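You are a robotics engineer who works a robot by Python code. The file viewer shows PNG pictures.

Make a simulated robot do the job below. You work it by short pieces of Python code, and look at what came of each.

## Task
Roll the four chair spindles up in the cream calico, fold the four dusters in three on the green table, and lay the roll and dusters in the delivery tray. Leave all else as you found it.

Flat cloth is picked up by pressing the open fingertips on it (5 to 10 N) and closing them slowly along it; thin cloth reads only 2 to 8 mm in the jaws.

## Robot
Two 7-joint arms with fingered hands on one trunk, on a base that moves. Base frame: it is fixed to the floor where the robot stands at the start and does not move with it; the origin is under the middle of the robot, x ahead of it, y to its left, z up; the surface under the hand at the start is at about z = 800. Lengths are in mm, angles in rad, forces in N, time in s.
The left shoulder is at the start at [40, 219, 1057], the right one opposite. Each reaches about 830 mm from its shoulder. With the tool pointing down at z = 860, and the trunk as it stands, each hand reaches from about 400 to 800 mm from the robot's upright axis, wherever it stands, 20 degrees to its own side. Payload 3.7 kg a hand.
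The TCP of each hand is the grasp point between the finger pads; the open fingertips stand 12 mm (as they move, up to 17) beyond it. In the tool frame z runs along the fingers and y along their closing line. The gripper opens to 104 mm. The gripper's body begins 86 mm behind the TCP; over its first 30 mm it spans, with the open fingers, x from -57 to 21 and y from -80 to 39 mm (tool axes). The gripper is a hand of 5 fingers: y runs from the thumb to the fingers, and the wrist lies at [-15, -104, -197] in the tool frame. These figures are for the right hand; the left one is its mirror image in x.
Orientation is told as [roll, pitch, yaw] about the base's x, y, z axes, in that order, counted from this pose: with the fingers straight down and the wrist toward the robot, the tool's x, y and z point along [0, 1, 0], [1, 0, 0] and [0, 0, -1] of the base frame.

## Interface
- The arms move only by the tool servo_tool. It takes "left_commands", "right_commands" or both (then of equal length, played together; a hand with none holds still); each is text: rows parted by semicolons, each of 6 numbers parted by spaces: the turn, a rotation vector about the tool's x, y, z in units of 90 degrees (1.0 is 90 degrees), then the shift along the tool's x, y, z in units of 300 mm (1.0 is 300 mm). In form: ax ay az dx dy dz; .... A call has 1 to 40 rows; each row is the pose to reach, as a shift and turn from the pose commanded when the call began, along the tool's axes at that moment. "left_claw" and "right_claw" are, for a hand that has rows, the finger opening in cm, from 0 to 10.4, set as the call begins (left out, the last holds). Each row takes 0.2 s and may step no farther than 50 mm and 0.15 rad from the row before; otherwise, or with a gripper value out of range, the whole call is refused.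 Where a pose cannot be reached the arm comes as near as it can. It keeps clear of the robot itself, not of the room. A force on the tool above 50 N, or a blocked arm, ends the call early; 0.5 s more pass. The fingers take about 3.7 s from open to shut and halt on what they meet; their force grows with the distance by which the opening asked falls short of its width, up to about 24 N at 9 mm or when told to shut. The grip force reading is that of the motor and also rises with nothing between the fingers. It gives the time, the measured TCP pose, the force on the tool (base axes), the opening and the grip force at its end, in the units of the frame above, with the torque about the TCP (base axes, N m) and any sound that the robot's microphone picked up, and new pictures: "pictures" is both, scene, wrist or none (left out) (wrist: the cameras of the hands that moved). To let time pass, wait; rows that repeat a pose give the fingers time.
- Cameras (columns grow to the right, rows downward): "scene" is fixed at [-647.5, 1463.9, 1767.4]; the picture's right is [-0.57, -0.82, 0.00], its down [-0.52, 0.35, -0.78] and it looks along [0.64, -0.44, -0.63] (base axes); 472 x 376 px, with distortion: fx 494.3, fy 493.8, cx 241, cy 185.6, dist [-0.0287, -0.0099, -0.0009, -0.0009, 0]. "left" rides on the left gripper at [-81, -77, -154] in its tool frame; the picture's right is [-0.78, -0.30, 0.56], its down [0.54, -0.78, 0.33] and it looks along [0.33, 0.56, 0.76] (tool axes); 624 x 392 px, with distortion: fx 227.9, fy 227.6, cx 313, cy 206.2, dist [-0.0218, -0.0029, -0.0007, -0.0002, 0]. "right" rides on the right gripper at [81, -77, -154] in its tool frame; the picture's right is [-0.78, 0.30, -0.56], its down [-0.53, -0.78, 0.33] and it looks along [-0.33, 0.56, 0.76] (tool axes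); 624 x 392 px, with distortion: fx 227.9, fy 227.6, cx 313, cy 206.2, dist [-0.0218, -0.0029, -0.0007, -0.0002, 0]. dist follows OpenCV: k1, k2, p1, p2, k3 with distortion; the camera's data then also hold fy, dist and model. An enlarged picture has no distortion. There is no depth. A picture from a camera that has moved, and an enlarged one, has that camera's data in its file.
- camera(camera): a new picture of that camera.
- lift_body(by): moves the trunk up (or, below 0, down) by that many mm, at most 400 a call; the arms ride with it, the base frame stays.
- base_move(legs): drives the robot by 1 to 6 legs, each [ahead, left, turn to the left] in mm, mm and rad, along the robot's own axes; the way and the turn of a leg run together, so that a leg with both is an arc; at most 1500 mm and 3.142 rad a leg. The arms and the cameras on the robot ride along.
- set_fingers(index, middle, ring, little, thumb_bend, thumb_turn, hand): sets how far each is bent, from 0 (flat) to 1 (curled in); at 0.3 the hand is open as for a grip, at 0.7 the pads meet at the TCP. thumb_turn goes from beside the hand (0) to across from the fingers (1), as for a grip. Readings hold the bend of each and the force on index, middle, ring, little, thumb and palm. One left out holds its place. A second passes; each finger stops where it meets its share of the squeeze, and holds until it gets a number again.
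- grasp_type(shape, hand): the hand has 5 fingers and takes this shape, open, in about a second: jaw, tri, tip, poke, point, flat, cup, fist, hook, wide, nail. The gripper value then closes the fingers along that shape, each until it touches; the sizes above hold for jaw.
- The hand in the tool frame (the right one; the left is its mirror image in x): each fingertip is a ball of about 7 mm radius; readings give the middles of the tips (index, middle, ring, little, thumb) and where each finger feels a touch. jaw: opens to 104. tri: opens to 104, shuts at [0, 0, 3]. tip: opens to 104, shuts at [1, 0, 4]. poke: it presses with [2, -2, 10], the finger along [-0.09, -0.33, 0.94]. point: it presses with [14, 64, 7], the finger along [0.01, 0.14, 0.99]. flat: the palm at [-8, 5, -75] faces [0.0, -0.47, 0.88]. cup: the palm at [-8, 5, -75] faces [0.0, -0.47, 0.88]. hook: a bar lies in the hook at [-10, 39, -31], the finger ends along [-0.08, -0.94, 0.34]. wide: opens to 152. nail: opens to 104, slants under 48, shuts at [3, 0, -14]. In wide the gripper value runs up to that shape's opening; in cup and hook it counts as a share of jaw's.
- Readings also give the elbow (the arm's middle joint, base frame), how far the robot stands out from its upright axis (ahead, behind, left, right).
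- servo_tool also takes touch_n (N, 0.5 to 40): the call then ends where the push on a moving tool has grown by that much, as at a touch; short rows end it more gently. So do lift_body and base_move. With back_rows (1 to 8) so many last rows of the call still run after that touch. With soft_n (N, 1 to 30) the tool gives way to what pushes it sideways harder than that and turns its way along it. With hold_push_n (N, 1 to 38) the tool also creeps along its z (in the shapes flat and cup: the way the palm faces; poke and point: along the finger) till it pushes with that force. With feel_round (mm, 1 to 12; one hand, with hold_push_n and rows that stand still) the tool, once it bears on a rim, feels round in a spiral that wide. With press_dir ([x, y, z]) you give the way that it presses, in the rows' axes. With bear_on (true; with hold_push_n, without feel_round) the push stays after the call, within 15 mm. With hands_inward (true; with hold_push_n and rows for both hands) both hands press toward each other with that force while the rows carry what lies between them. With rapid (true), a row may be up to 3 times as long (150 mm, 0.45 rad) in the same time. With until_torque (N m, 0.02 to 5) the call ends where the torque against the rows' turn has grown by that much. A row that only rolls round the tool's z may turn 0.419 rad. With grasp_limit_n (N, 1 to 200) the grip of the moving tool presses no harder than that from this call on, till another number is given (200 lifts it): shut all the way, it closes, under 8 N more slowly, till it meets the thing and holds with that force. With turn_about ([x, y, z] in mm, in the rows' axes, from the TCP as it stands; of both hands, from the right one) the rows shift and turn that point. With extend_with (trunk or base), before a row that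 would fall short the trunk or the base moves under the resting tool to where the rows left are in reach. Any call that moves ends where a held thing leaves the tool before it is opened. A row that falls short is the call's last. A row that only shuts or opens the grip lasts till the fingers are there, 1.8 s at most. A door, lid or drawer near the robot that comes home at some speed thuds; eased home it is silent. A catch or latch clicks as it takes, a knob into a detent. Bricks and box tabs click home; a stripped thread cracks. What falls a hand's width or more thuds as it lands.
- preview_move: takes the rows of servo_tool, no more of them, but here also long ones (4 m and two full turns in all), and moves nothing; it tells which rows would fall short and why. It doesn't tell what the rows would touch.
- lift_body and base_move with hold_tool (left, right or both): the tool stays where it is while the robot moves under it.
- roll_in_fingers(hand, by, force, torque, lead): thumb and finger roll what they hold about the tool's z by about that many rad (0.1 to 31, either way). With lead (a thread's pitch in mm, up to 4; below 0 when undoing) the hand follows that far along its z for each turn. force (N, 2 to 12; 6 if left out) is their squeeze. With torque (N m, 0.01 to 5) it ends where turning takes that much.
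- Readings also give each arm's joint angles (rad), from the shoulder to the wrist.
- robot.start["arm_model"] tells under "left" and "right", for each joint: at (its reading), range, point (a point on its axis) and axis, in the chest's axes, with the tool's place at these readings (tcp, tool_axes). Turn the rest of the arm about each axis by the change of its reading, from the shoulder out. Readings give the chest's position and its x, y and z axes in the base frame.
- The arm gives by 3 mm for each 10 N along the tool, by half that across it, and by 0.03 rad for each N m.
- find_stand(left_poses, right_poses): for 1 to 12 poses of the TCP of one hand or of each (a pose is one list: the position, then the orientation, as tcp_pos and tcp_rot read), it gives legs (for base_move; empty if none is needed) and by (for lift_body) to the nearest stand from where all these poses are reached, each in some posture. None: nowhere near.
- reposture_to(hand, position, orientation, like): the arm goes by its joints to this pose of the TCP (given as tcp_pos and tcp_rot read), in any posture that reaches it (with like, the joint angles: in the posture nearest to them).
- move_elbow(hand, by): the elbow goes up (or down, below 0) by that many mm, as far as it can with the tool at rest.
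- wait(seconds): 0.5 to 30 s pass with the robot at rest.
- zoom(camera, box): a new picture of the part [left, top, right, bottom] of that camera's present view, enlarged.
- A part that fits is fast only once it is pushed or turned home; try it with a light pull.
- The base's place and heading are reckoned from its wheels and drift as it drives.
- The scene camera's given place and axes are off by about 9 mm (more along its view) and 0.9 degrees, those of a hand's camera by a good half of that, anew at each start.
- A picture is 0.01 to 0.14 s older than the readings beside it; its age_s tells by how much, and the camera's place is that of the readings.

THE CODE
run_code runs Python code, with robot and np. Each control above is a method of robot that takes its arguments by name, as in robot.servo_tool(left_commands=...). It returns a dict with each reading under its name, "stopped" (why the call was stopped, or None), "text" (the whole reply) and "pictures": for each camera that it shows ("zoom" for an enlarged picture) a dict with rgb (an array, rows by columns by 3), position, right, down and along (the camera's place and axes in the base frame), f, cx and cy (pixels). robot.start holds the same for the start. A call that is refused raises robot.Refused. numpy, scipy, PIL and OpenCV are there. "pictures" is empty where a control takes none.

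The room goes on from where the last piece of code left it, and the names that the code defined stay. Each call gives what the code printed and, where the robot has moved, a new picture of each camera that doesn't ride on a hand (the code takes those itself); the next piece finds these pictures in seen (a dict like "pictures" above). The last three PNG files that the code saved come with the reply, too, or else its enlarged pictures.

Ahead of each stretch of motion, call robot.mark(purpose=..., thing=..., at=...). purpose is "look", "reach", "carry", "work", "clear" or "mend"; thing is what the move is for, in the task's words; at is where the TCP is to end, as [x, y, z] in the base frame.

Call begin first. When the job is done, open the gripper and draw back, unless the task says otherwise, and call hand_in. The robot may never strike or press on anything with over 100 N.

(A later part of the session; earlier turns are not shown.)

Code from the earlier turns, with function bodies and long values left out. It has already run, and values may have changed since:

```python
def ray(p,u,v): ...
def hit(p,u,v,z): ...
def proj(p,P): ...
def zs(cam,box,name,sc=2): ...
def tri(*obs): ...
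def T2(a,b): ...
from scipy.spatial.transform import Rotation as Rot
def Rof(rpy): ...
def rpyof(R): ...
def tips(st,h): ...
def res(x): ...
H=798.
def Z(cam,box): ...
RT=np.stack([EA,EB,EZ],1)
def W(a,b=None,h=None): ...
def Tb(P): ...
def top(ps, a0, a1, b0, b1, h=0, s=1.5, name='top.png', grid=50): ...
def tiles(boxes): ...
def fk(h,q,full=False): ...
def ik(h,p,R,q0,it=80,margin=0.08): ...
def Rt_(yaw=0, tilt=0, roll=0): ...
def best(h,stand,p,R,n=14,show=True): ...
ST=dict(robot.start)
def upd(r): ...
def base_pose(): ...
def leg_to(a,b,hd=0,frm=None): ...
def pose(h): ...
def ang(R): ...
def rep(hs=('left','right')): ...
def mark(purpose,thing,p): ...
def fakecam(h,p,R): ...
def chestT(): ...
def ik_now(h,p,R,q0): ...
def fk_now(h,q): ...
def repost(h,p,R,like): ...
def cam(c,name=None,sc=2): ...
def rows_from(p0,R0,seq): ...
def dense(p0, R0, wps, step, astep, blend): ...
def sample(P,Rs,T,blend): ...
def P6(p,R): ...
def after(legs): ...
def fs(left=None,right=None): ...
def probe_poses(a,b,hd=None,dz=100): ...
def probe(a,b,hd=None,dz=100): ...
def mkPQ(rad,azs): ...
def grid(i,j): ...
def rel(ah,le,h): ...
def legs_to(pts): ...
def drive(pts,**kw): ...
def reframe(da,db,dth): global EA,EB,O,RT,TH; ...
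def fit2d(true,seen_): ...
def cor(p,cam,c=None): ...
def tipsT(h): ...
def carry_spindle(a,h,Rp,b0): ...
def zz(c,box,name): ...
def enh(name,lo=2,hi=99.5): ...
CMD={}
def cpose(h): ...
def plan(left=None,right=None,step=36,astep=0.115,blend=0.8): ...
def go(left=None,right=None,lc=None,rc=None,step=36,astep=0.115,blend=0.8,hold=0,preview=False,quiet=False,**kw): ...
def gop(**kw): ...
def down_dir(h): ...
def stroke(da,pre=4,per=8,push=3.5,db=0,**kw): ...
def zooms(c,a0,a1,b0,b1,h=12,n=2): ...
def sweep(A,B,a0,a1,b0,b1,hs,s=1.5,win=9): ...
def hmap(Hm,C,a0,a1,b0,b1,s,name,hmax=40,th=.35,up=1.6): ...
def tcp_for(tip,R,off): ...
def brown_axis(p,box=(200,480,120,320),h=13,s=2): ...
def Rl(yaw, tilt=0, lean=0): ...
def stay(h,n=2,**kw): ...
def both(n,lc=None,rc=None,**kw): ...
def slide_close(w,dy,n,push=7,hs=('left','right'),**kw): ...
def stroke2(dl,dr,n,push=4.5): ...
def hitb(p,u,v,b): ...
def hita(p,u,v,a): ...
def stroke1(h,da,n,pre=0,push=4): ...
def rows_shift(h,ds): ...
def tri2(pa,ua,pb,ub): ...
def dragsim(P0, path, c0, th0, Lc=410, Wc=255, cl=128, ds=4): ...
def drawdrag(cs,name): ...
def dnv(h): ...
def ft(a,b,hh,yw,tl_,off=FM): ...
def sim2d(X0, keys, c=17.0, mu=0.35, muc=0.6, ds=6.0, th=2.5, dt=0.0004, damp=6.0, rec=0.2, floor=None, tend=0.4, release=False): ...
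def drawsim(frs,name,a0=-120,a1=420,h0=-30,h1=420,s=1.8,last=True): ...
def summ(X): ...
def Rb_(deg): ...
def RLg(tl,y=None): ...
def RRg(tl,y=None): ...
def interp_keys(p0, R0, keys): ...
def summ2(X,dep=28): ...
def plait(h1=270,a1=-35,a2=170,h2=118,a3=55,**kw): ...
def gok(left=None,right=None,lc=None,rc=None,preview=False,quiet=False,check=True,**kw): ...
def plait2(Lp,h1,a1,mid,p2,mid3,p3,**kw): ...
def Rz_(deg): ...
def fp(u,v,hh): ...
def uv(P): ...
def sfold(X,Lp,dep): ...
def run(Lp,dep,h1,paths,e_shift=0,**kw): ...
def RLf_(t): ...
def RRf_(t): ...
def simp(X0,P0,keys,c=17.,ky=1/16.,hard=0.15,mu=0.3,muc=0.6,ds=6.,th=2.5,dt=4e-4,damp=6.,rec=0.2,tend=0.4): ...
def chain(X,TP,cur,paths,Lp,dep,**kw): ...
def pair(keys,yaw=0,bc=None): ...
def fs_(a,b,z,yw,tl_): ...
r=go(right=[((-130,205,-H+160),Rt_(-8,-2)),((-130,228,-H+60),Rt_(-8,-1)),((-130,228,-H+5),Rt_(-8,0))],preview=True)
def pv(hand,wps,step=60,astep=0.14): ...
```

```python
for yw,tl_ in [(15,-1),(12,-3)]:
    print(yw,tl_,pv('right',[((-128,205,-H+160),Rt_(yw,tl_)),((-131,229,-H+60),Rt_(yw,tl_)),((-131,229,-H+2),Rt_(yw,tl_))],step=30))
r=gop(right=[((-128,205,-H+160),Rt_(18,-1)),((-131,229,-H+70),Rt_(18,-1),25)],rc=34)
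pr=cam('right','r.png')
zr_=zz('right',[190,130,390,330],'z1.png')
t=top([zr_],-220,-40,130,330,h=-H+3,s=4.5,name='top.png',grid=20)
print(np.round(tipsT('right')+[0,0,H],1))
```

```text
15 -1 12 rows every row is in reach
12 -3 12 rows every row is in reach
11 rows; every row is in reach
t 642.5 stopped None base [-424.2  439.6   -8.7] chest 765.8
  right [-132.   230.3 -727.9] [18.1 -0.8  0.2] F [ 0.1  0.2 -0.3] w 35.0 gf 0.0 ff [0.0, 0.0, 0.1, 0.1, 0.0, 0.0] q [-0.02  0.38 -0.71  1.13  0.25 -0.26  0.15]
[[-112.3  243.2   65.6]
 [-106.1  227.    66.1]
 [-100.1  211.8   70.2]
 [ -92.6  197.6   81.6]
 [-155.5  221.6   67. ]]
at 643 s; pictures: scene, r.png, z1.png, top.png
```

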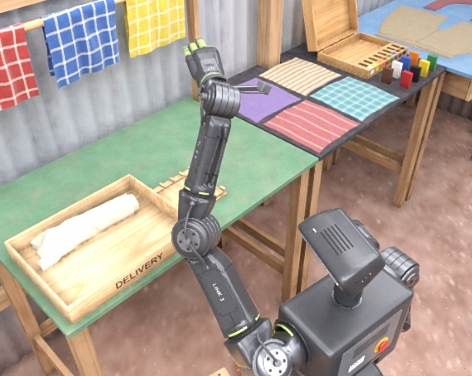

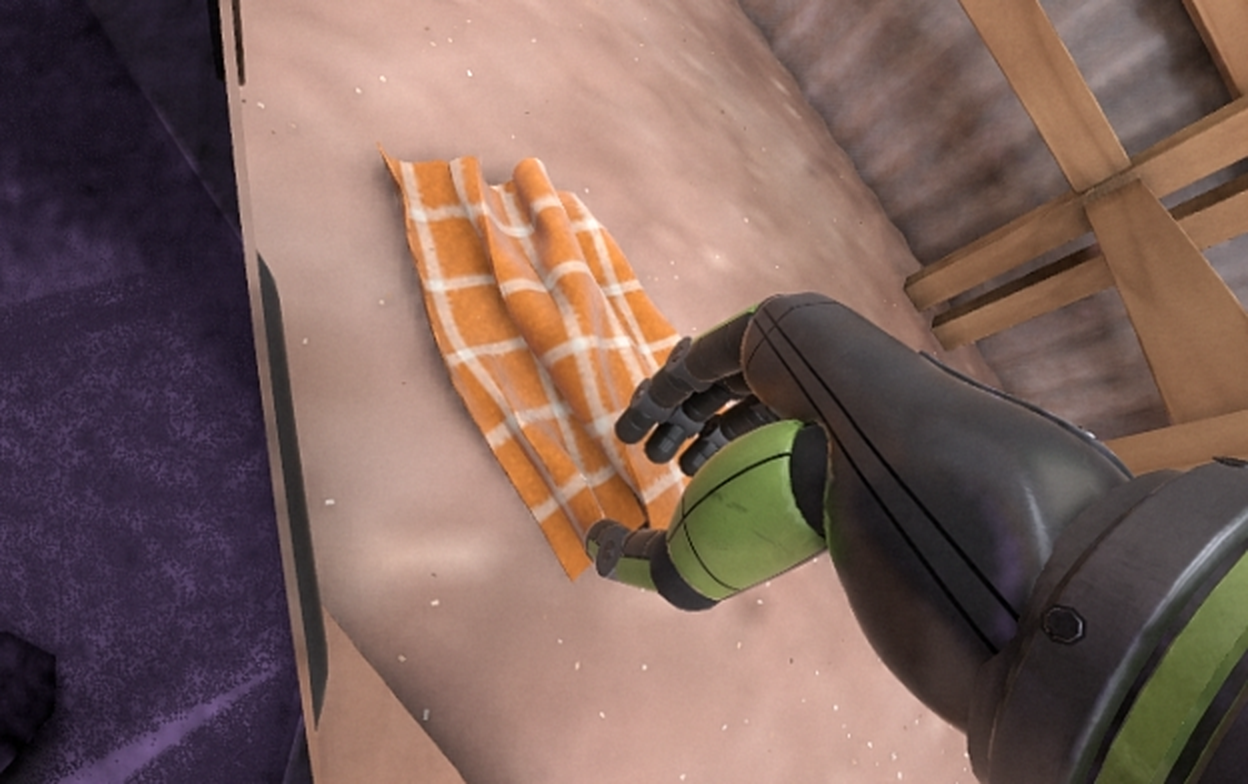

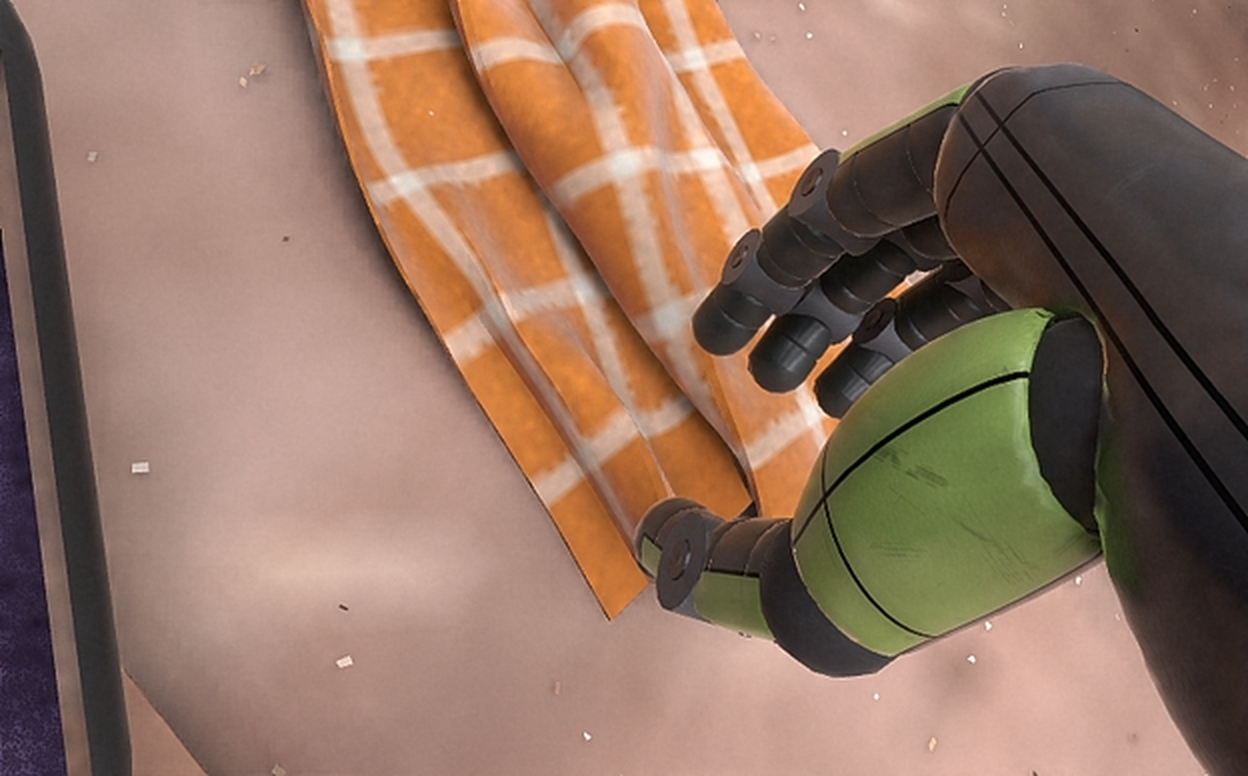

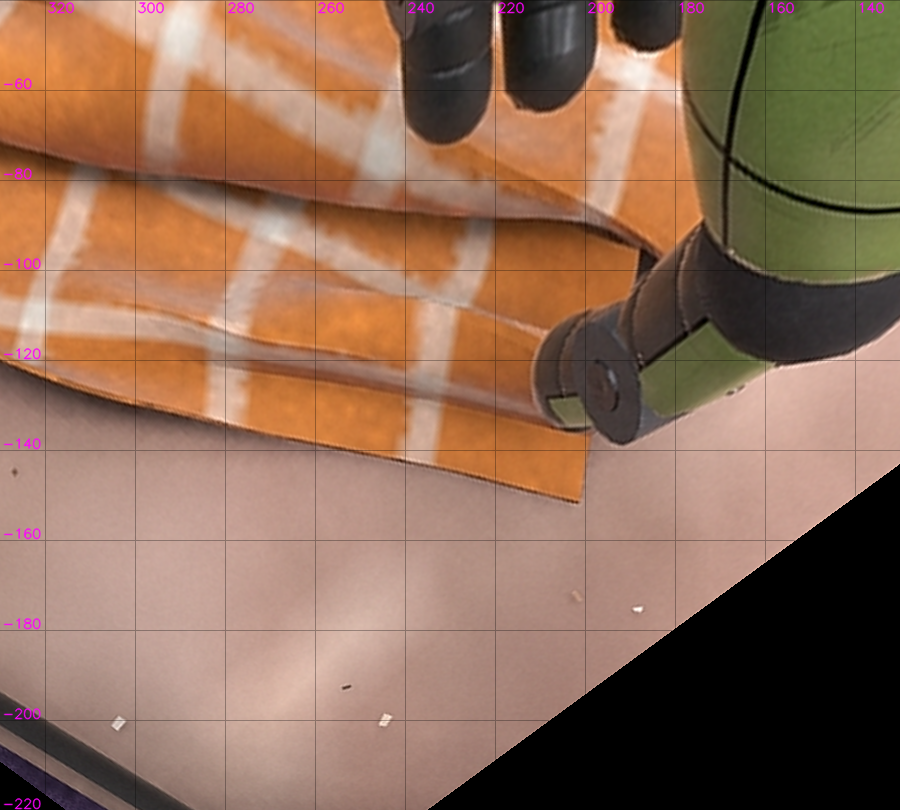

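```python
for yw,tl_ in [(-5,-7),(0,-6),(-10,-7),(-5,-5),(5,-4),(40,0),(45,1)]:
    R=Rt_(yw,tl_); c_=np.array([-125,228,8])+R@np.array([81,-77,-154.])
    print(yw,tl_,'cam radius',round(np.hypot(c_[0]+424,c_[1]-440)),pv('right',[((-124,228,-H+55),R),((-125,228,-H+2),R)],step=20)[:90])
```

```text
-5 -7 cam radius 279 6 rows every row is in reach
0 -6 cam radius 272 6 rows every row is in reach
-10 -7 cam radius 284 7 rows every row is in reach
-5 -5 cam radius 274 6 rows every row is in reach
5 -4 cam radius 264 5 rows every row is in reach
40 0 cam radius 274 6 rows every row is in reach
45 1 cam radius 281 7 rows right hand would fall short: row 7 (row 7: the arm is stretched; short by 7.0 mm an
at 643 s; pictures: scene
```

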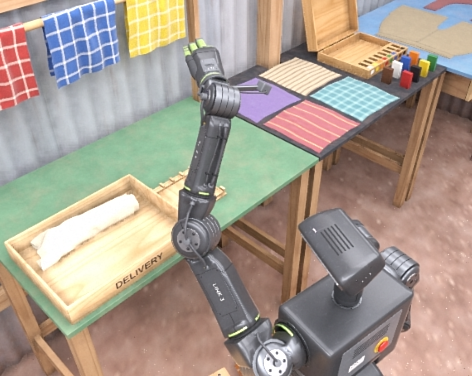

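```python
Rf=Rt_(-5,-5)
r=gop(right=[((-124,229,-H+58),Rf),((-126,228,-H+24),Rf,14)],rc=31)
r=go(right=[((-126,228,-H+5),Rf,3.5)],touch_n=4)
print(np.round(tipsT('right')+[0,0,H],1))
zr_=zz('right',[220,160,380,320],'z1.png')
```

```text
8 rows; every row is in reach
t 645.3 stopped None base [-424.2  439.6   -8.7] chest 765.8
  right [-126.1  227.1 -773.4] [-5.1 -5.  -0.1] F [ 0.3  0.4 -0.4] w 31.7 gf 0.1 ff [0.1, 0.1, 0.1, 0.0, 0.1, 0.0] q [ 0.09  0.22 -0.79  0.83 -0.47 -0.35  1.18]
t 647.8 stopped stopped in row 7 (right hand): the force on the tool changed by as much as was asked; the commanded pose now lies on the row's line, as far along as the tool got base [-424.2  439.6   -8.7] chest 764.6
  right [-125.6  227.9 -785.3] [-5.1 -4.9 -0.2] F [ 0.1 -0.2  1.3] w 31.7 gf 0.0 ff [0.0, 0.0, 0.1, 0.0, 0.0, 0.1] q [ 0.21  0.25 -1.12  0.72 -0.56 -0.36  1.59]
[[-103.5  232.3    6.6]
 [-105.1  215.6    6.5]
 [-105.4  197.6   12. ]
 [-103.1  183.    22.9]
 [-150.1  230.1   11.7]]
at 648 s; pictures: scene, z1.png
```

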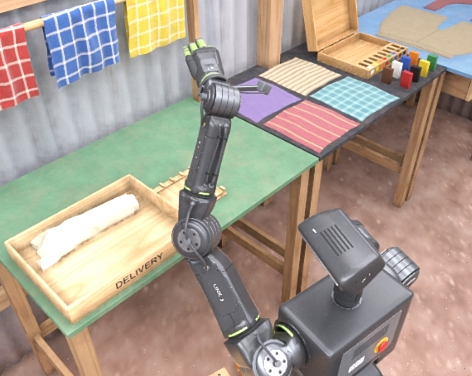

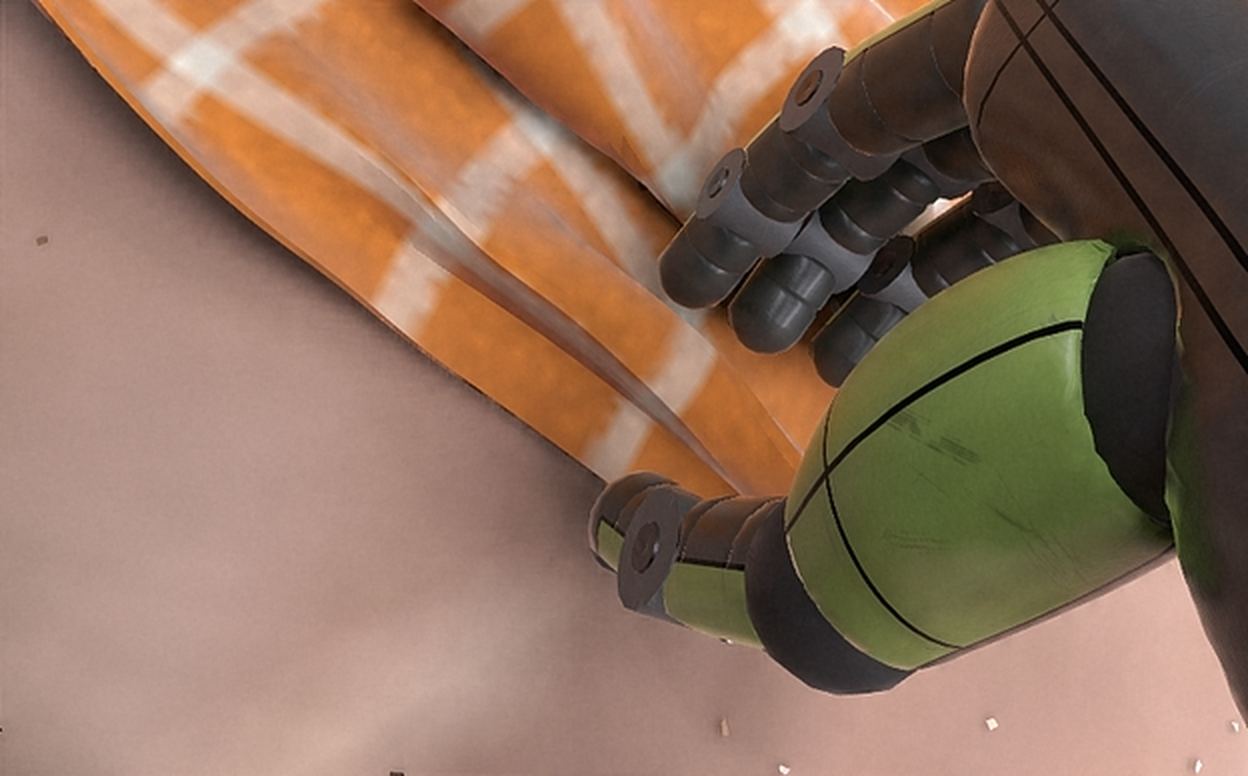

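```python
r=stay('right',2,hold_push_n=5); rep(['right'])
r=stay('right',8,c=0,hold_push_n=5,grasp_limit_n=12); rep(['right'])
print(np.round(tipsT('right')+[0,0,H],1))
r=gop(right=[((-124,226,-H+45),Rf,10),((-118,215,-H+130),Rf,22)])
pr=cam('right','r.png')
zr_=zz('right',[220,160,380,320],'z1.png')
```

```text
t 648.7 stopped None base [-424.2  439.6   -8.7] chest 764.6
  right [-124.5  227.7 -785.6] [-5.2 -4.8 -0.2] F [-0.6 -1.   4.4] w 31.5 gf 0.0 ff [0.0, 0.0, 0.0, 0.0, 0.0, 0.1] q [ 0.21  0.25 -1.11  0.71 -0.57 -0.36  1.6 ]
t 652.1 stopped None base [-424.2  439.6   -8.7] chest 764.6
  right [-124.1  228.6 -786. ] [-5.1 -4.8 -0.1] F [1.6 0.1 4.6] w 0.0 gf 12.2 ff [0.0, 0.0, 0.0, 0.0, 0.1, 0.0] q [ 0.21  0.24 -1.11  0.7  -0.58 -0.35  1.6 ]
[[-120.9  236.9    7. ]
 [-122.3  217.2    9.2]
 [-127.9  200.8   12.2]
 [-126.4  185.7   25.3]
 [-133.8  231.7    9.5]]
9 rows; every row is in reach
t 654.2 stopped None base [-424.2  439.6   -8.7] chest 765.0
  right [-119.8  215.  -669.9] [-5.1 -5.1 -0.1] F [ 0.3  0.4 -0.8] w 0.0 gf 12.4 ff [0.0, 0.0, 0.1, 0.1, 0.0, 0.1] q [ 0.22  0.61 -1.2   1.46 -0.14 -0.75  1.31]
at 654 s; pictures: scene, r.png, z1.png
```

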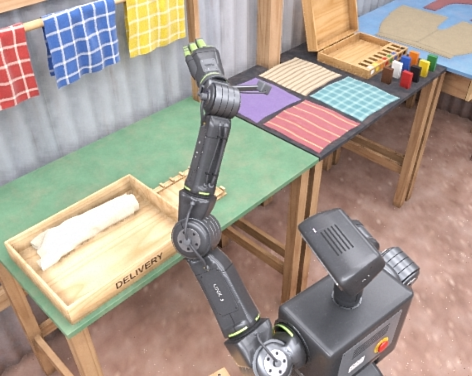

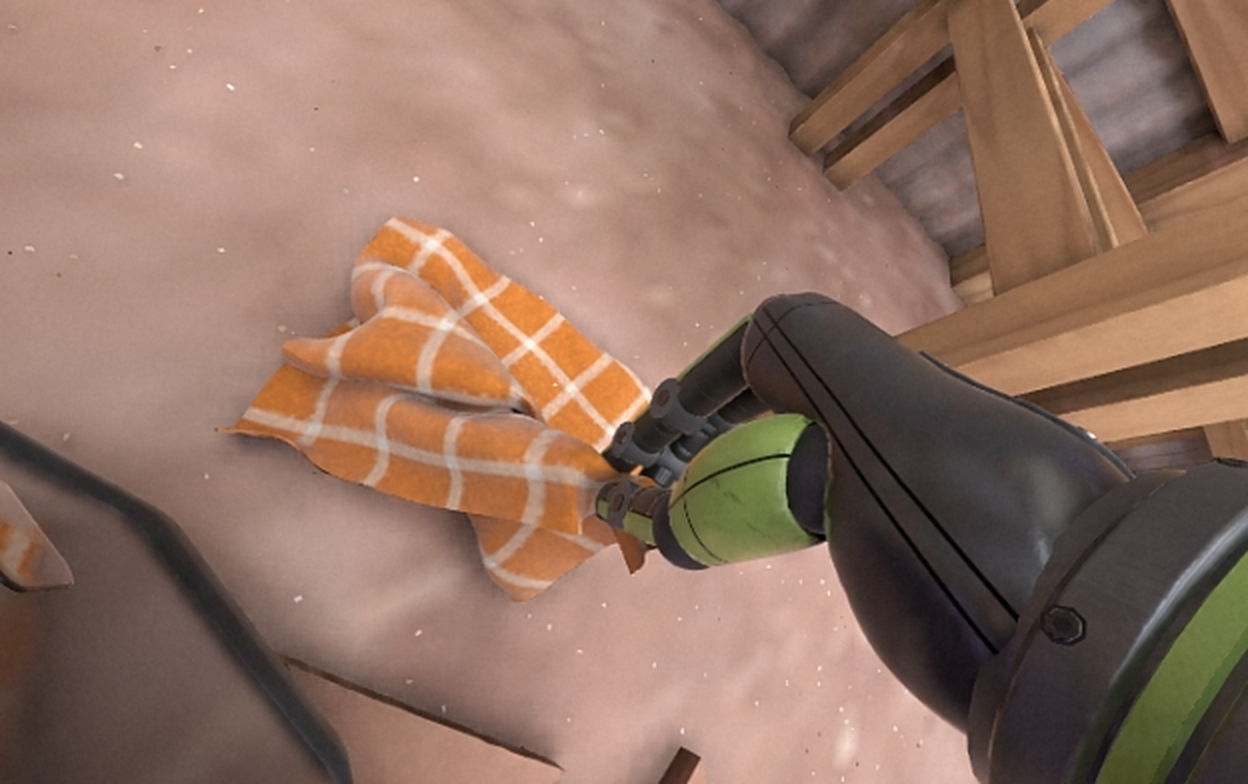

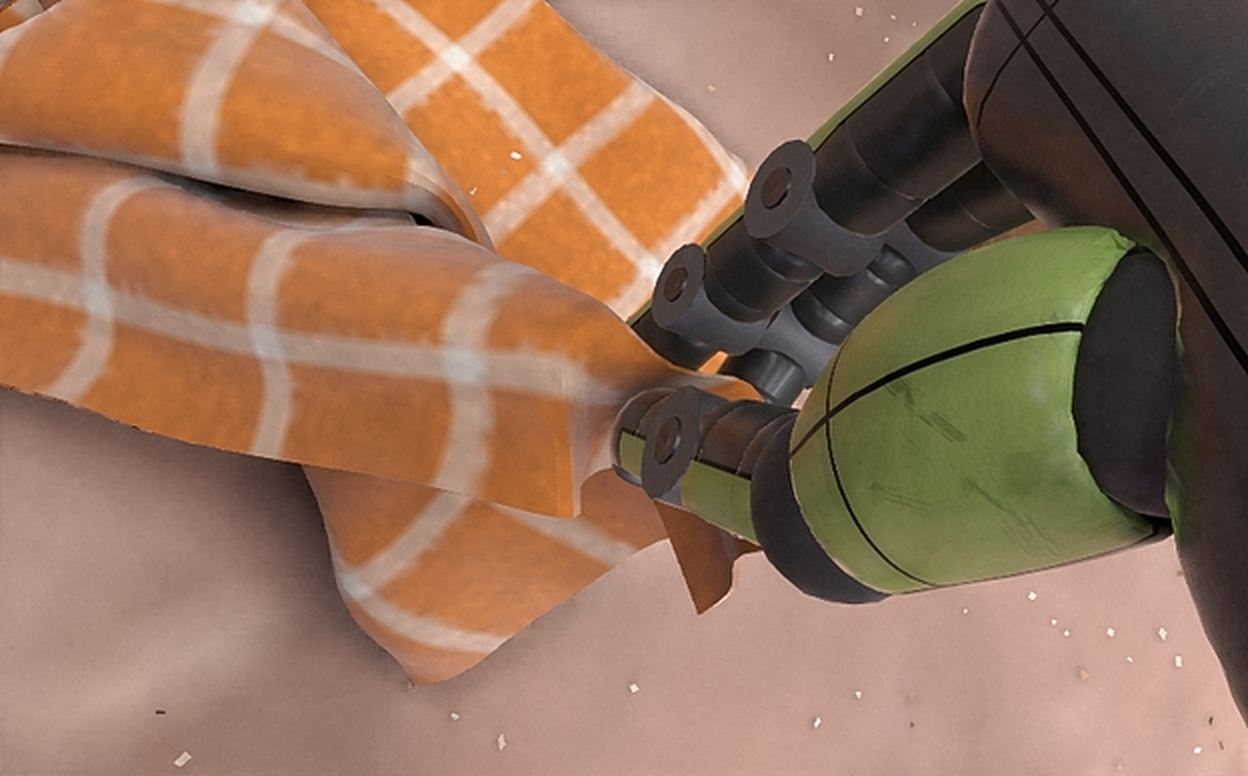

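```python
mark('mend','orange duster: bring it back over the table',[130,110,480])
r=gop(right=[((-122,170,-H+330),Rt_(0,0))],step=40)
r=robot.lift_body(by=288,hold_tool='left'); upd(r); CMD.clear(); rep()
r=gop(right=[((-105,120,-20),Rt_(4,12)),((-70,85,160),Rt_(6,28)),((-10,80,380),Rt_(8,42)),((120,105,490),Rt_(10,48))],
      left=[((90,400,350),Rt_(-35,55)),((80,410,290),Rt_(-42,58))],step=40,hold=3)
pl=cam('left','l.png'); pr=cam('right','r.png')
zs_=zz('scene',[170,0,350,200],'z2.png')
```

```text
7 rows; every row is in reach
t 656.3 stopped None base [-424.2  439.6   -8.7] chest 764.8
  right [-121.7  169.  -467.8] [ 0. -0.  0.] F [ 0.1 -0.  -0.5] w 0.0 gf 11.5 ff [0.0, 0.0, 0.1, 0.1, 0.1, 0.0] q [ 0.32  1.09 -1.12  2.19  0.13 -0.99  1.18]
t 661.3 stopped None base [-424.2  439.6   -8.7] chest 1050.3
  left [100.2 380.7 408.9] [-29.4  52.   -0.3] F [ 0.3 -0.4  1.9] w 102.4 gf 0.0 ff [0.0, 0.1, 0.1, 0.0, 0.1, 0.0] q [ 1.6   0.47 -0.88  1.99  0.55 -1.34  0.93]
  right [-121.6  169.4 -181.3] [ 0. -0.  0.] F [-0.1  0.  -0.2] w 0.0 gf 12.3 ff [0.0, 0.1, 0.1, 0.0, 0.1, 0.0] q [ 0.33  1.1  -1.13  2.2   0.13 -0.99  1.19]
21 rows; every row is in reach
t 667.2 stopped None base [-424.2  439.6   -8.7] chest 1052.3
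  left [ 79.8 409.8 291. ] [-41.8  58.2  -0.2] F [ 0.1 -0.3  1.9] w 102.4 gf 0.0 ff [0.0, 0.1, 0.0, 0.0, 0.1, 0.1] q [ 1.13  0.77 -0.86  2.26  0.34 -0.86  0.98]
  right [122.1 102.5 489.9] [ 9.5 47.8  0.4] F [-0.3 -0.7  1.1] w 0.0 gf 11.9 ff [0.1, 0.0, 0.0, 0.0, 0.0, 0.0] q [-0.33  2.35  0.68  1.5   2.01 -0.32  0.29]
at 669 s; pictures: scene, l.png, r.png, z2.png
```

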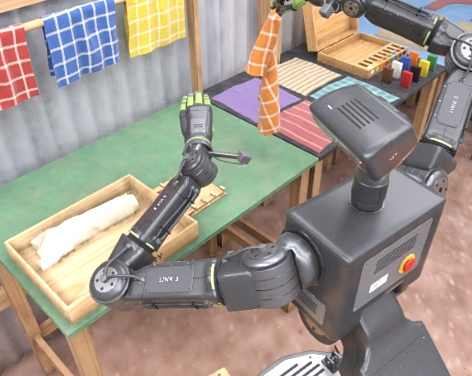

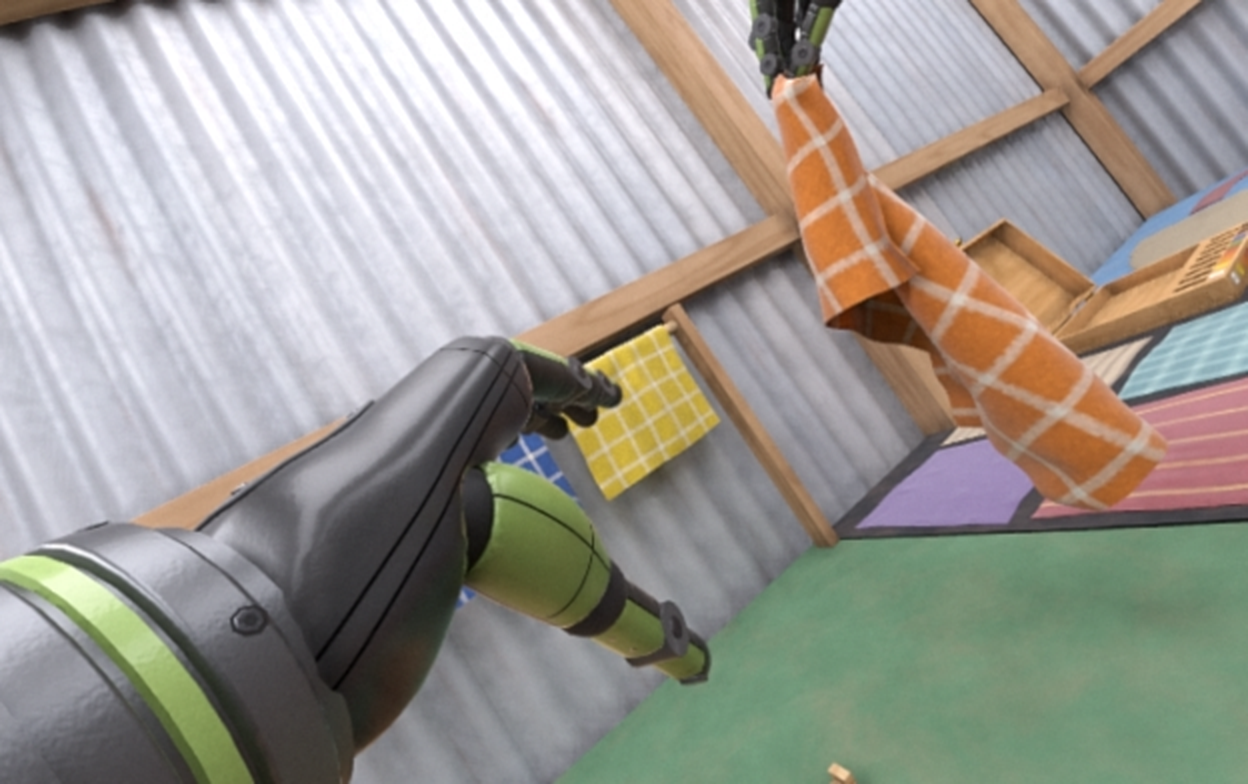

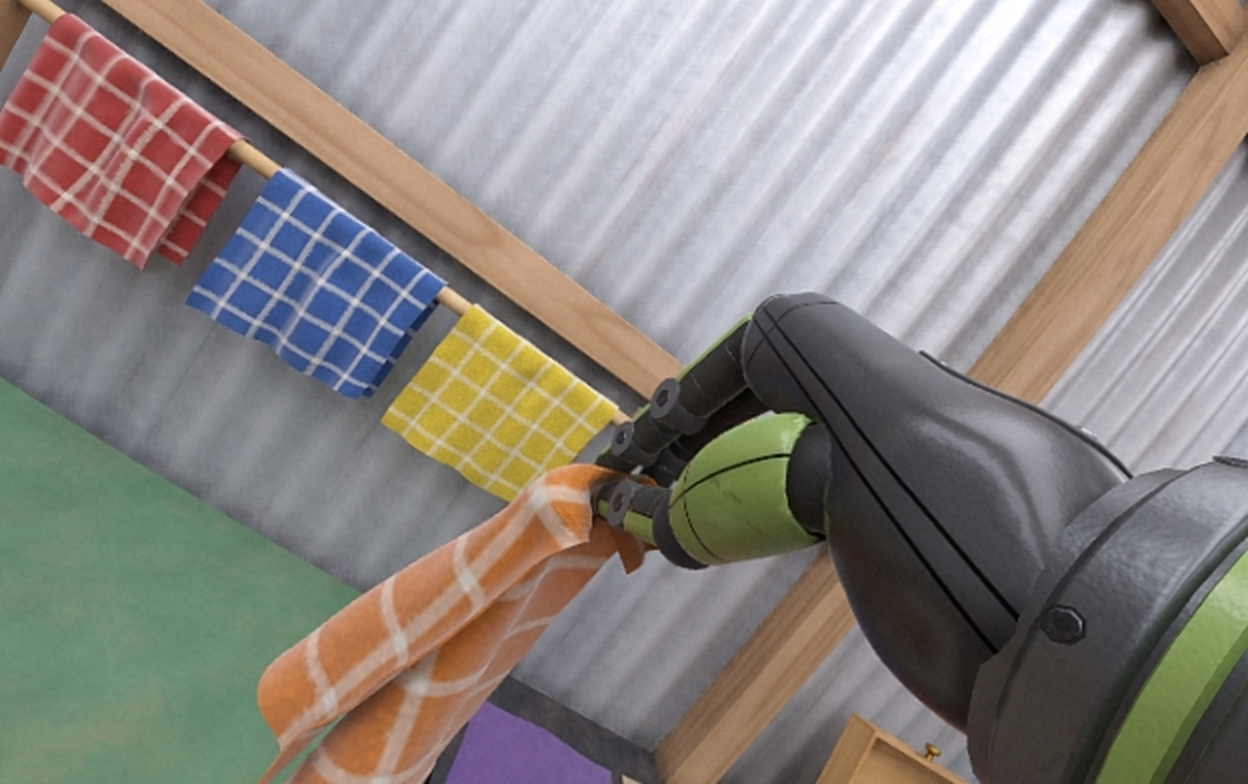

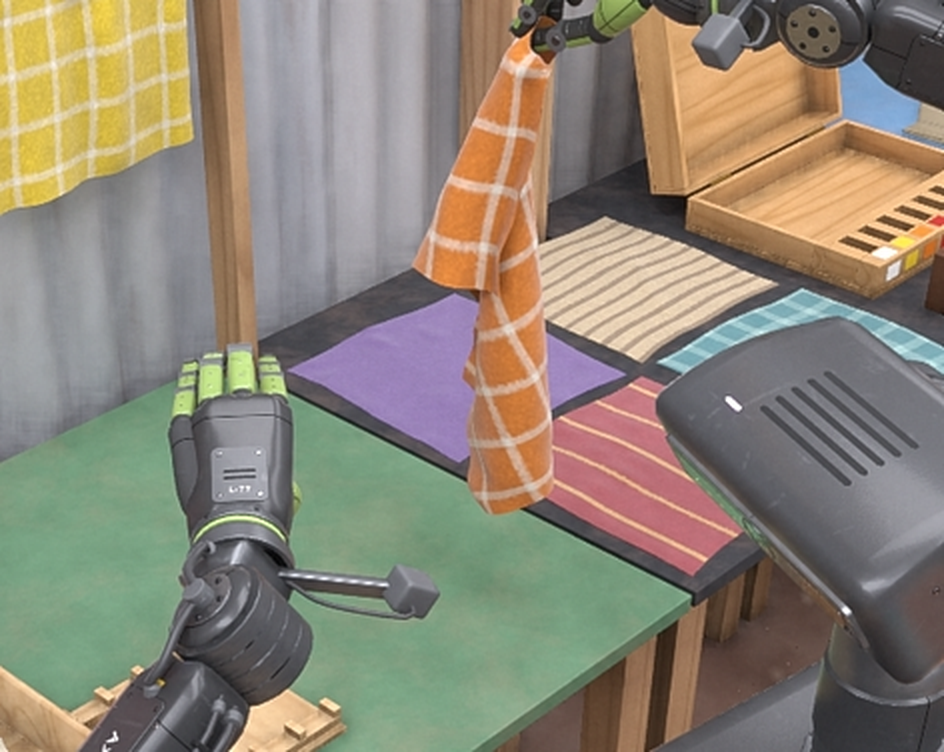

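```python
zl=zz('left',[370,20,540,230],'z1.png')
zr_=zz('right',[100,220,340,392],'z3.png')
zs_=zz('scene',[235,5,305,120],'z2.png')
```

```text
at 672 s; pictures: z1.png, z3.png, z2.png
```

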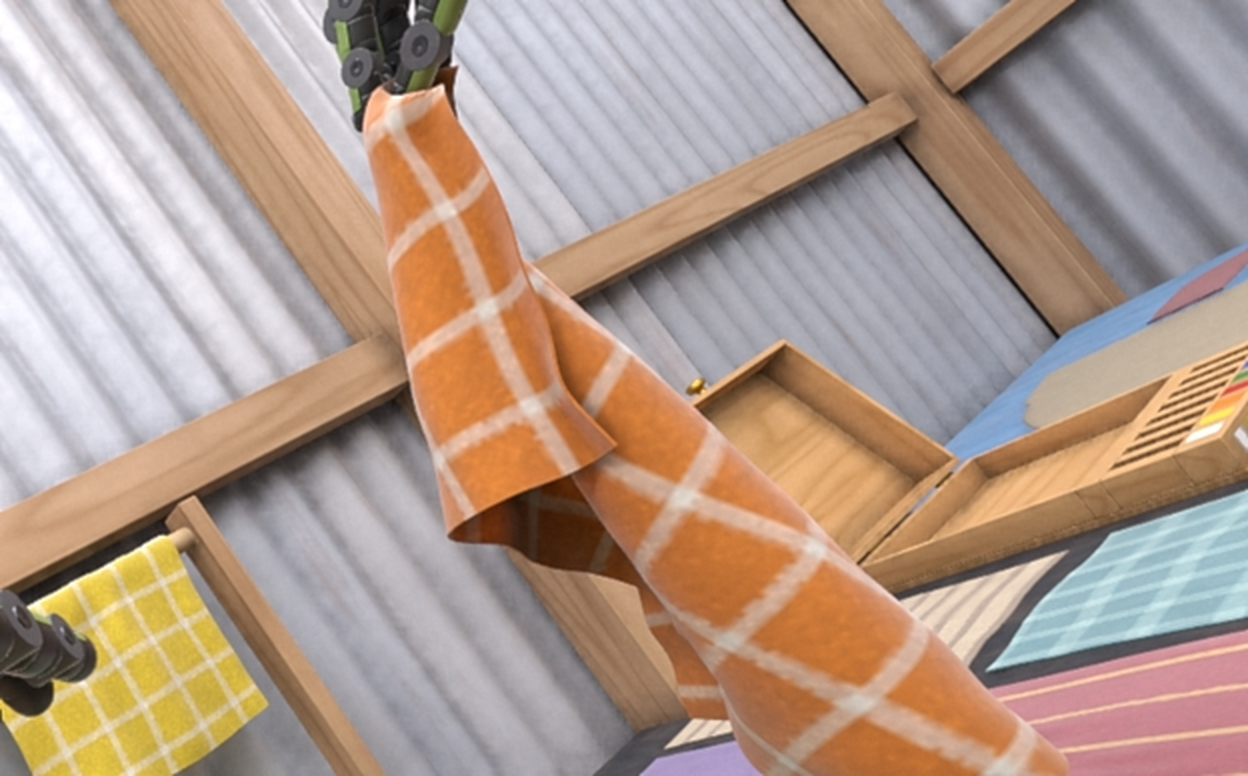

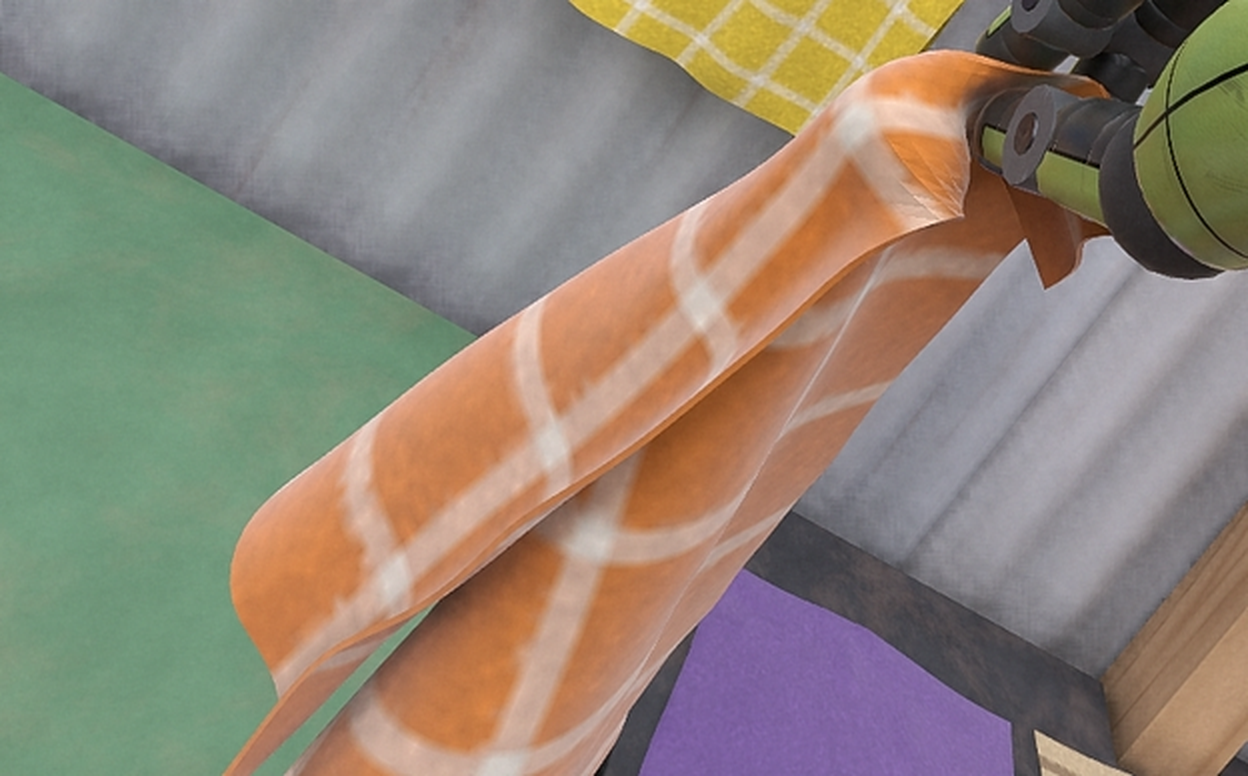

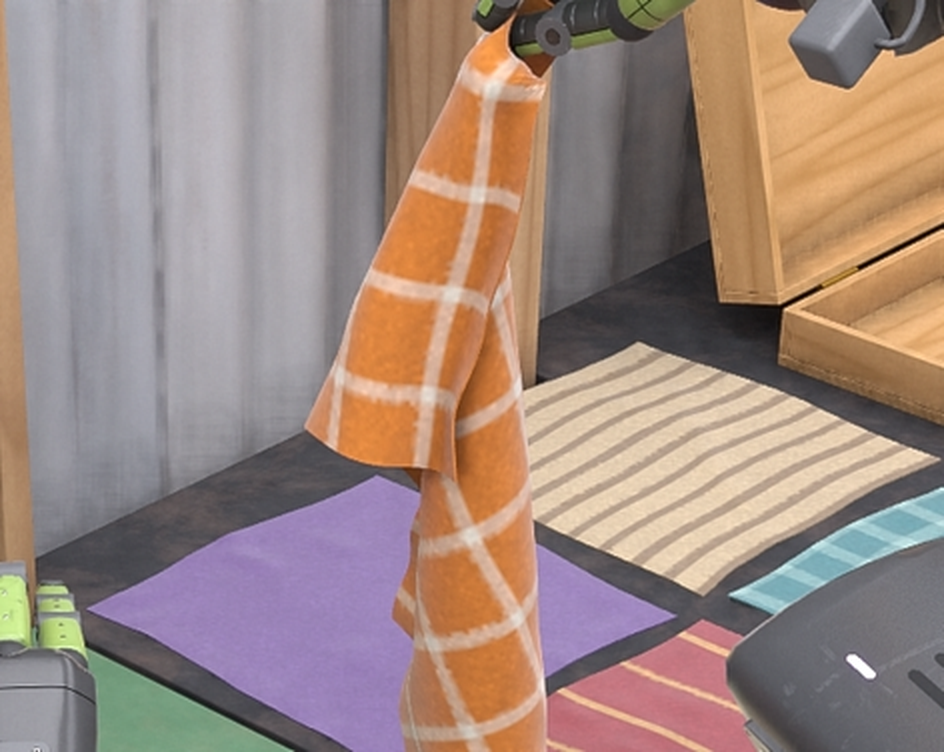

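```python
for nm,a_,b_,c_ in [('x2',(395,115),(853,125),(495,85)),('x3',(445,209),(703,305),(478,193)),('x4',(487,309),(549,452),(453,296)),('x5',(532,405),(393,577),(432,397)),('e3',(488,177),(728,365),(518,205)),('e4',(528,277),(565,485),(487,303)),('e5',(563,392),(405,610),(452,398)),('side c1',(575,472),(280,690),(422,467)),('B',(617,445),(215,790),(455,487)),('body',(683,500),(490,770),(467,541))]:
    print(nm,tri2(zl,a_,zr_,b_),tri2(zr_,b_,zs_,c_),tri2(zl,a_,zs_,c_))
print('wing fold',tri2(zl,(448,537),zs_,(305,427)),'c2x5',tri2(zl,(440,458),zs_,(338,378)))
print(np.round(tipsT('right'),1))
```

```text
x2 (array([106., 130., 467.]), 6.8) (array([108., 131., 473.]), 5.7) (array([114., 120., 470.]), 6.9)
x3 (array([111., 132., 423.]), 5.3) (array([112., 134., 428.]), 4.1) (array([117., 125., 425.]), 5.9)
x4 (array([117., 139., 379.]), 4.0) (array([118., 141., 383.]), 3.7) (array([123., 132., 380.]), 5.1)
x5 (array([120., 149., 336.]), 5.4) (array([120., 151., 340.]), 1.1) (array([126., 142., 335.]), 4.4)
e3 (array([ 98., 123., 422.]), 9.6) (array([ 98., 126., 427.]), 1.1) (array([101., 117., 422.]), 6.3)
e4 (array([105., 132., 381.]), 12.1) (array([106., 135., 385.]), 3.2) (array([108., 126., 379.]), 7.5)
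e5 (array([114., 143., 334.]), 10.3) (array([114., 145., 341.]), 0.6) (array([120., 132., 333.]), 7.4)
side c1 (array([119., 154., 304.]), 5.2) (array([120., 156., 309.]), 2.2) (array([126., 145., 303.]), 5.5)
B (array([101., 153., 304.]), 5.3) (array([103., 154., 306.]), 0.1) (array([103., 150., 303.]), 5.0)
body (array([136., 102., 273.]), 24.3) (array([153.,  99., 249.]), 24.7) (array([104., 139., 272.]), 6.1)
wing fold (array([183., 161., 309.]), 5.2) c2x5 (array([161., 163., 340.]), 6.9)
[[126.1 112.  488.9]
 [128.3  92.4 488.9]
 [126.1  74.8 488.8]
 [120.   58.6 498.9]
 [118.4 104.2 480.3]]
at 672 s; pictures: none, as the robot has not moved
```

```python
def Rh(yaw,pitch=0,roll=0):  # left handshake: fingers left, thumb right
    R=np.array([[0,0,1.],[0,1,0],[-1,0,0]])
    return Rz_(yaw)@Rb_(pitch)@R@Rot.from_euler('z',roll,degrees=True).as_matrix()
print(np.linalg.det(Rh(0)))
mark('reach','orange duster: second corner',[75,365,300])
q=np.array(ST['left_joint angles'])
for p_,R_ in [((70,368,298),Rh(-27)),((150,335,298),Rh(-27)),((146,328,338),Rh(-27))]:
    q,e1,e2,Pj=ik_now('left',np.array(p_,float),R_,q); print(np.round(q,2),round(e1,1))
r=gop(right=[((122,275,490),Rt_(-8,48),14)],left=[((60,385,298),Rh(-27))],lc=44,hold=3)
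print(np.round(tipsT('left'),1))
pl=cam('left','l.png'); pr=cam('right','r.png')
zs_=zz('scene',[150,10,290,190],'z2.png')
```

```text
1.0
[ 0.72 -0.26 -0.8   2.05 -1.   -1.68  2.09] 0.0
[ 0.84 -0.28 -0.69  1.73 -0.92 -1.5   2.24] 0.0
[ 0.98 -0.28 -0.71  1.7  -0.84 -1.6   2.23] 0.0
17 rows; right hand would fall short: row 15, 16, 17 (row 15: joint 2 at its end (1 is at the shoulder); short by 10.0 mm and 0.017 rad; another posture of the arm reaches the last pose; with extend_with the robot looks for a place from which the rows are in reach)
[[101.5 383.1 339.1]
 [113.  395.1 338.7]
 [122.8 409.2 342.2]
 [119.8 433.3 349.6]
 [ 57.3 429.6 238.6]]
at 672 s; pictures: scene, l.png, r.png, z2.png
```

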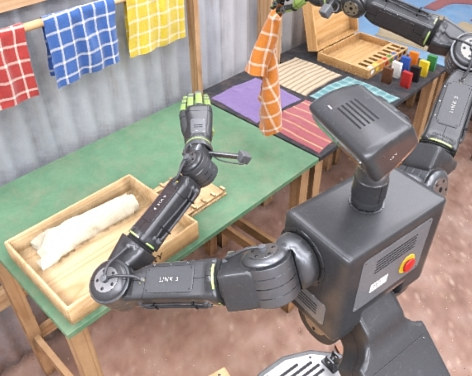

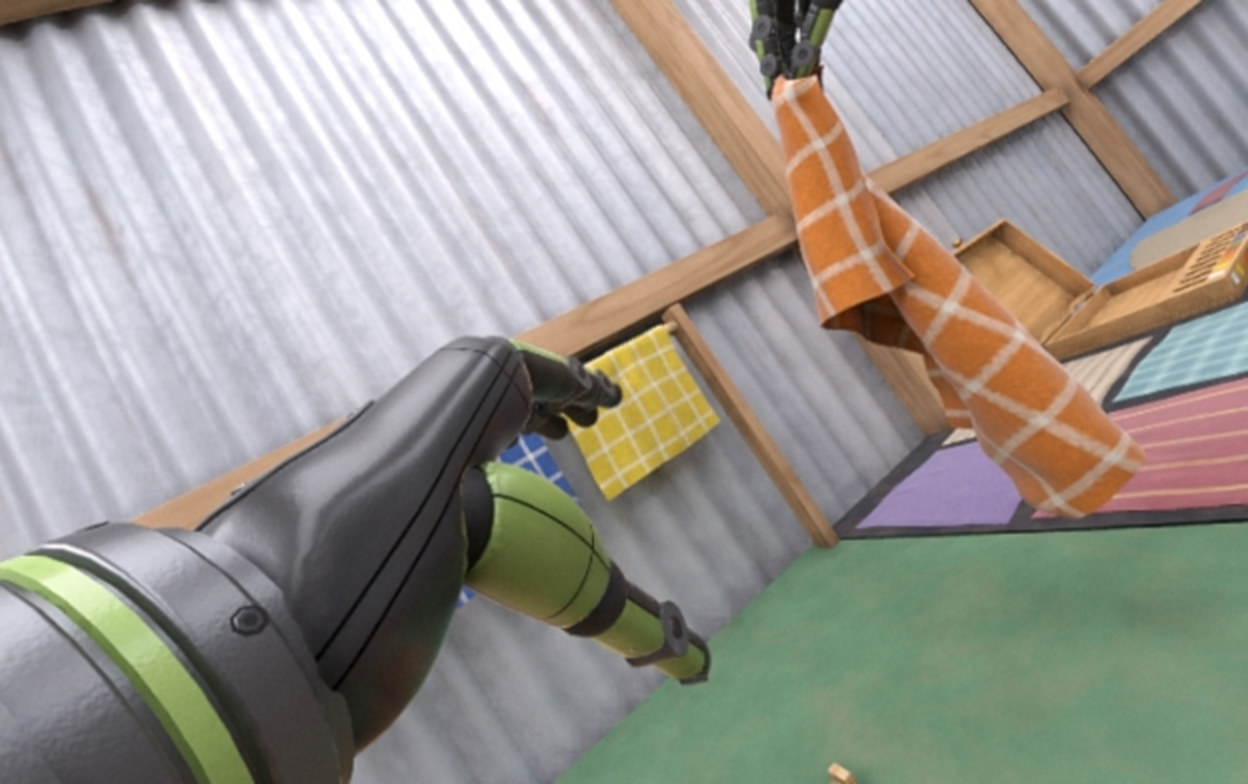

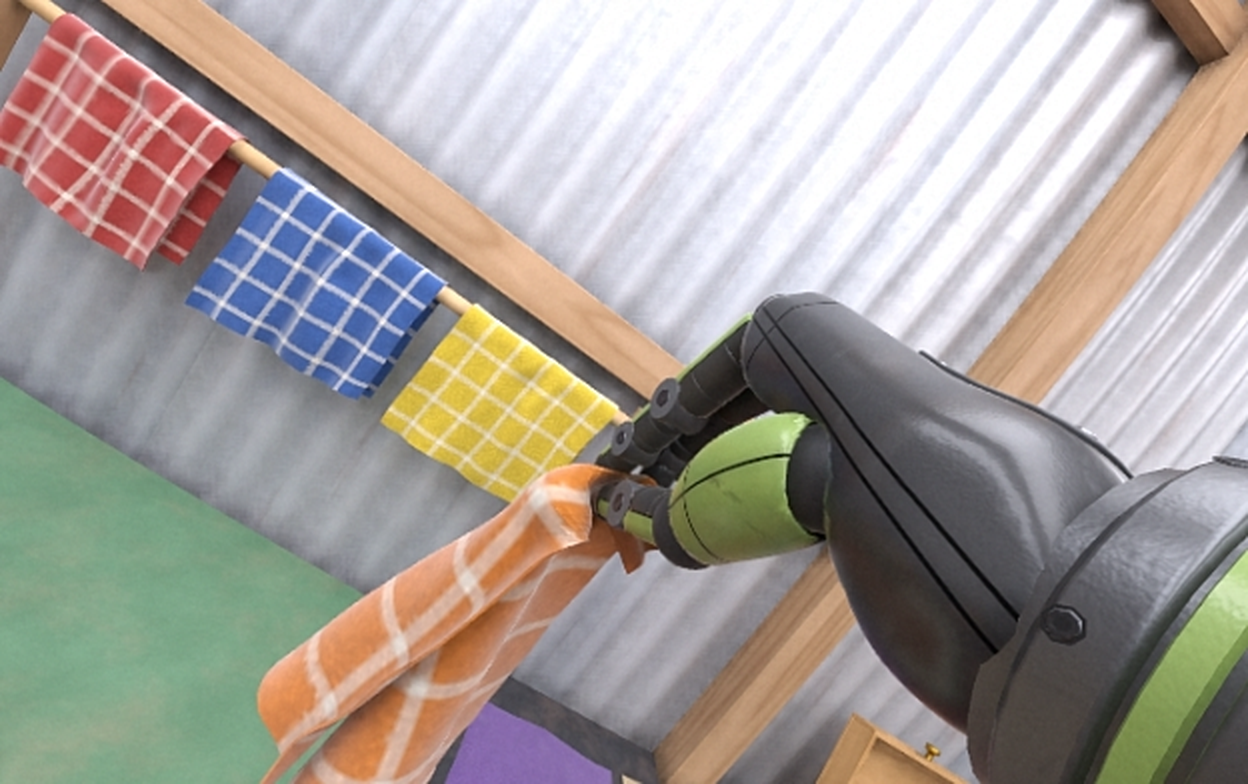

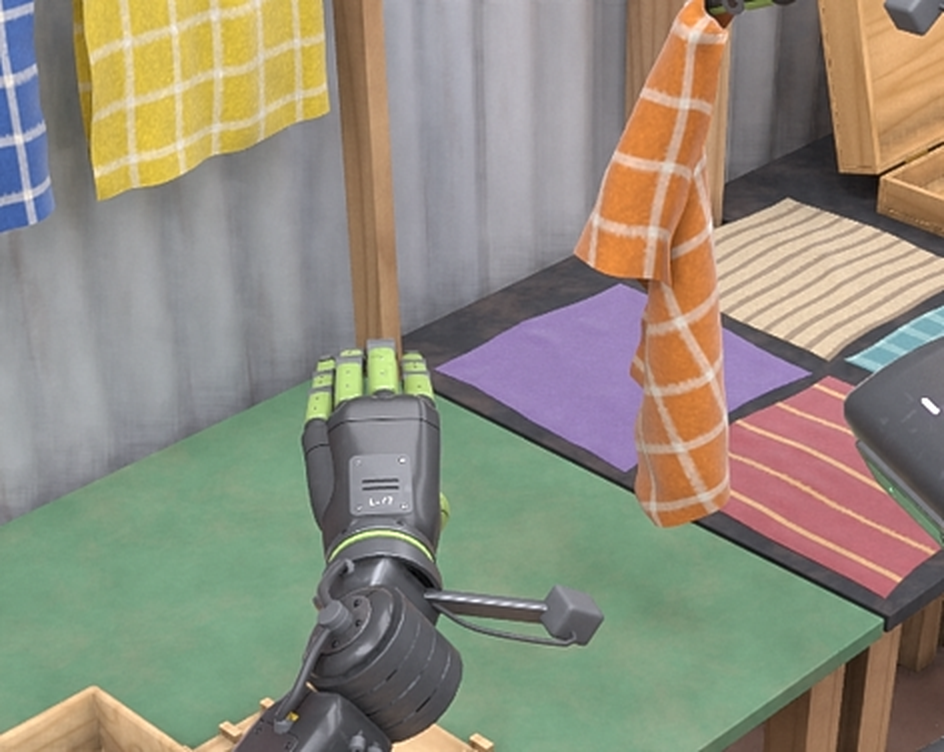

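```python
print(np.round(Tb(np.array(ST['right_elbow']))))
for b_,h_,yw in [(270,460,-8),(255,465,-8),(270,450,-5),(240,470,-8)]:
    print(b_,h_,yw,pv('right',[((122,b_,h_),Rt_(yw,48)),((140,140,400),Rt_(5,48)),((150,78,378),RRg(48)),((-10,78,250),RRg(35))],step=20)[:160])
```

```text
[-364.  -11.  469.]
270 460 -8 32 rows right hand would fall short: row 9 (row 9: joint 2 at its end (1 is at the shoulder); short by 8.0 mm and 0.017 rad; another posture of the arm reache
255 465 -8 30 rows every row is in reach
270 450 -5 32 rows every row is in reach
240 470 -8 29 rows every row is in reach
at 672 s; pictures: scene
```

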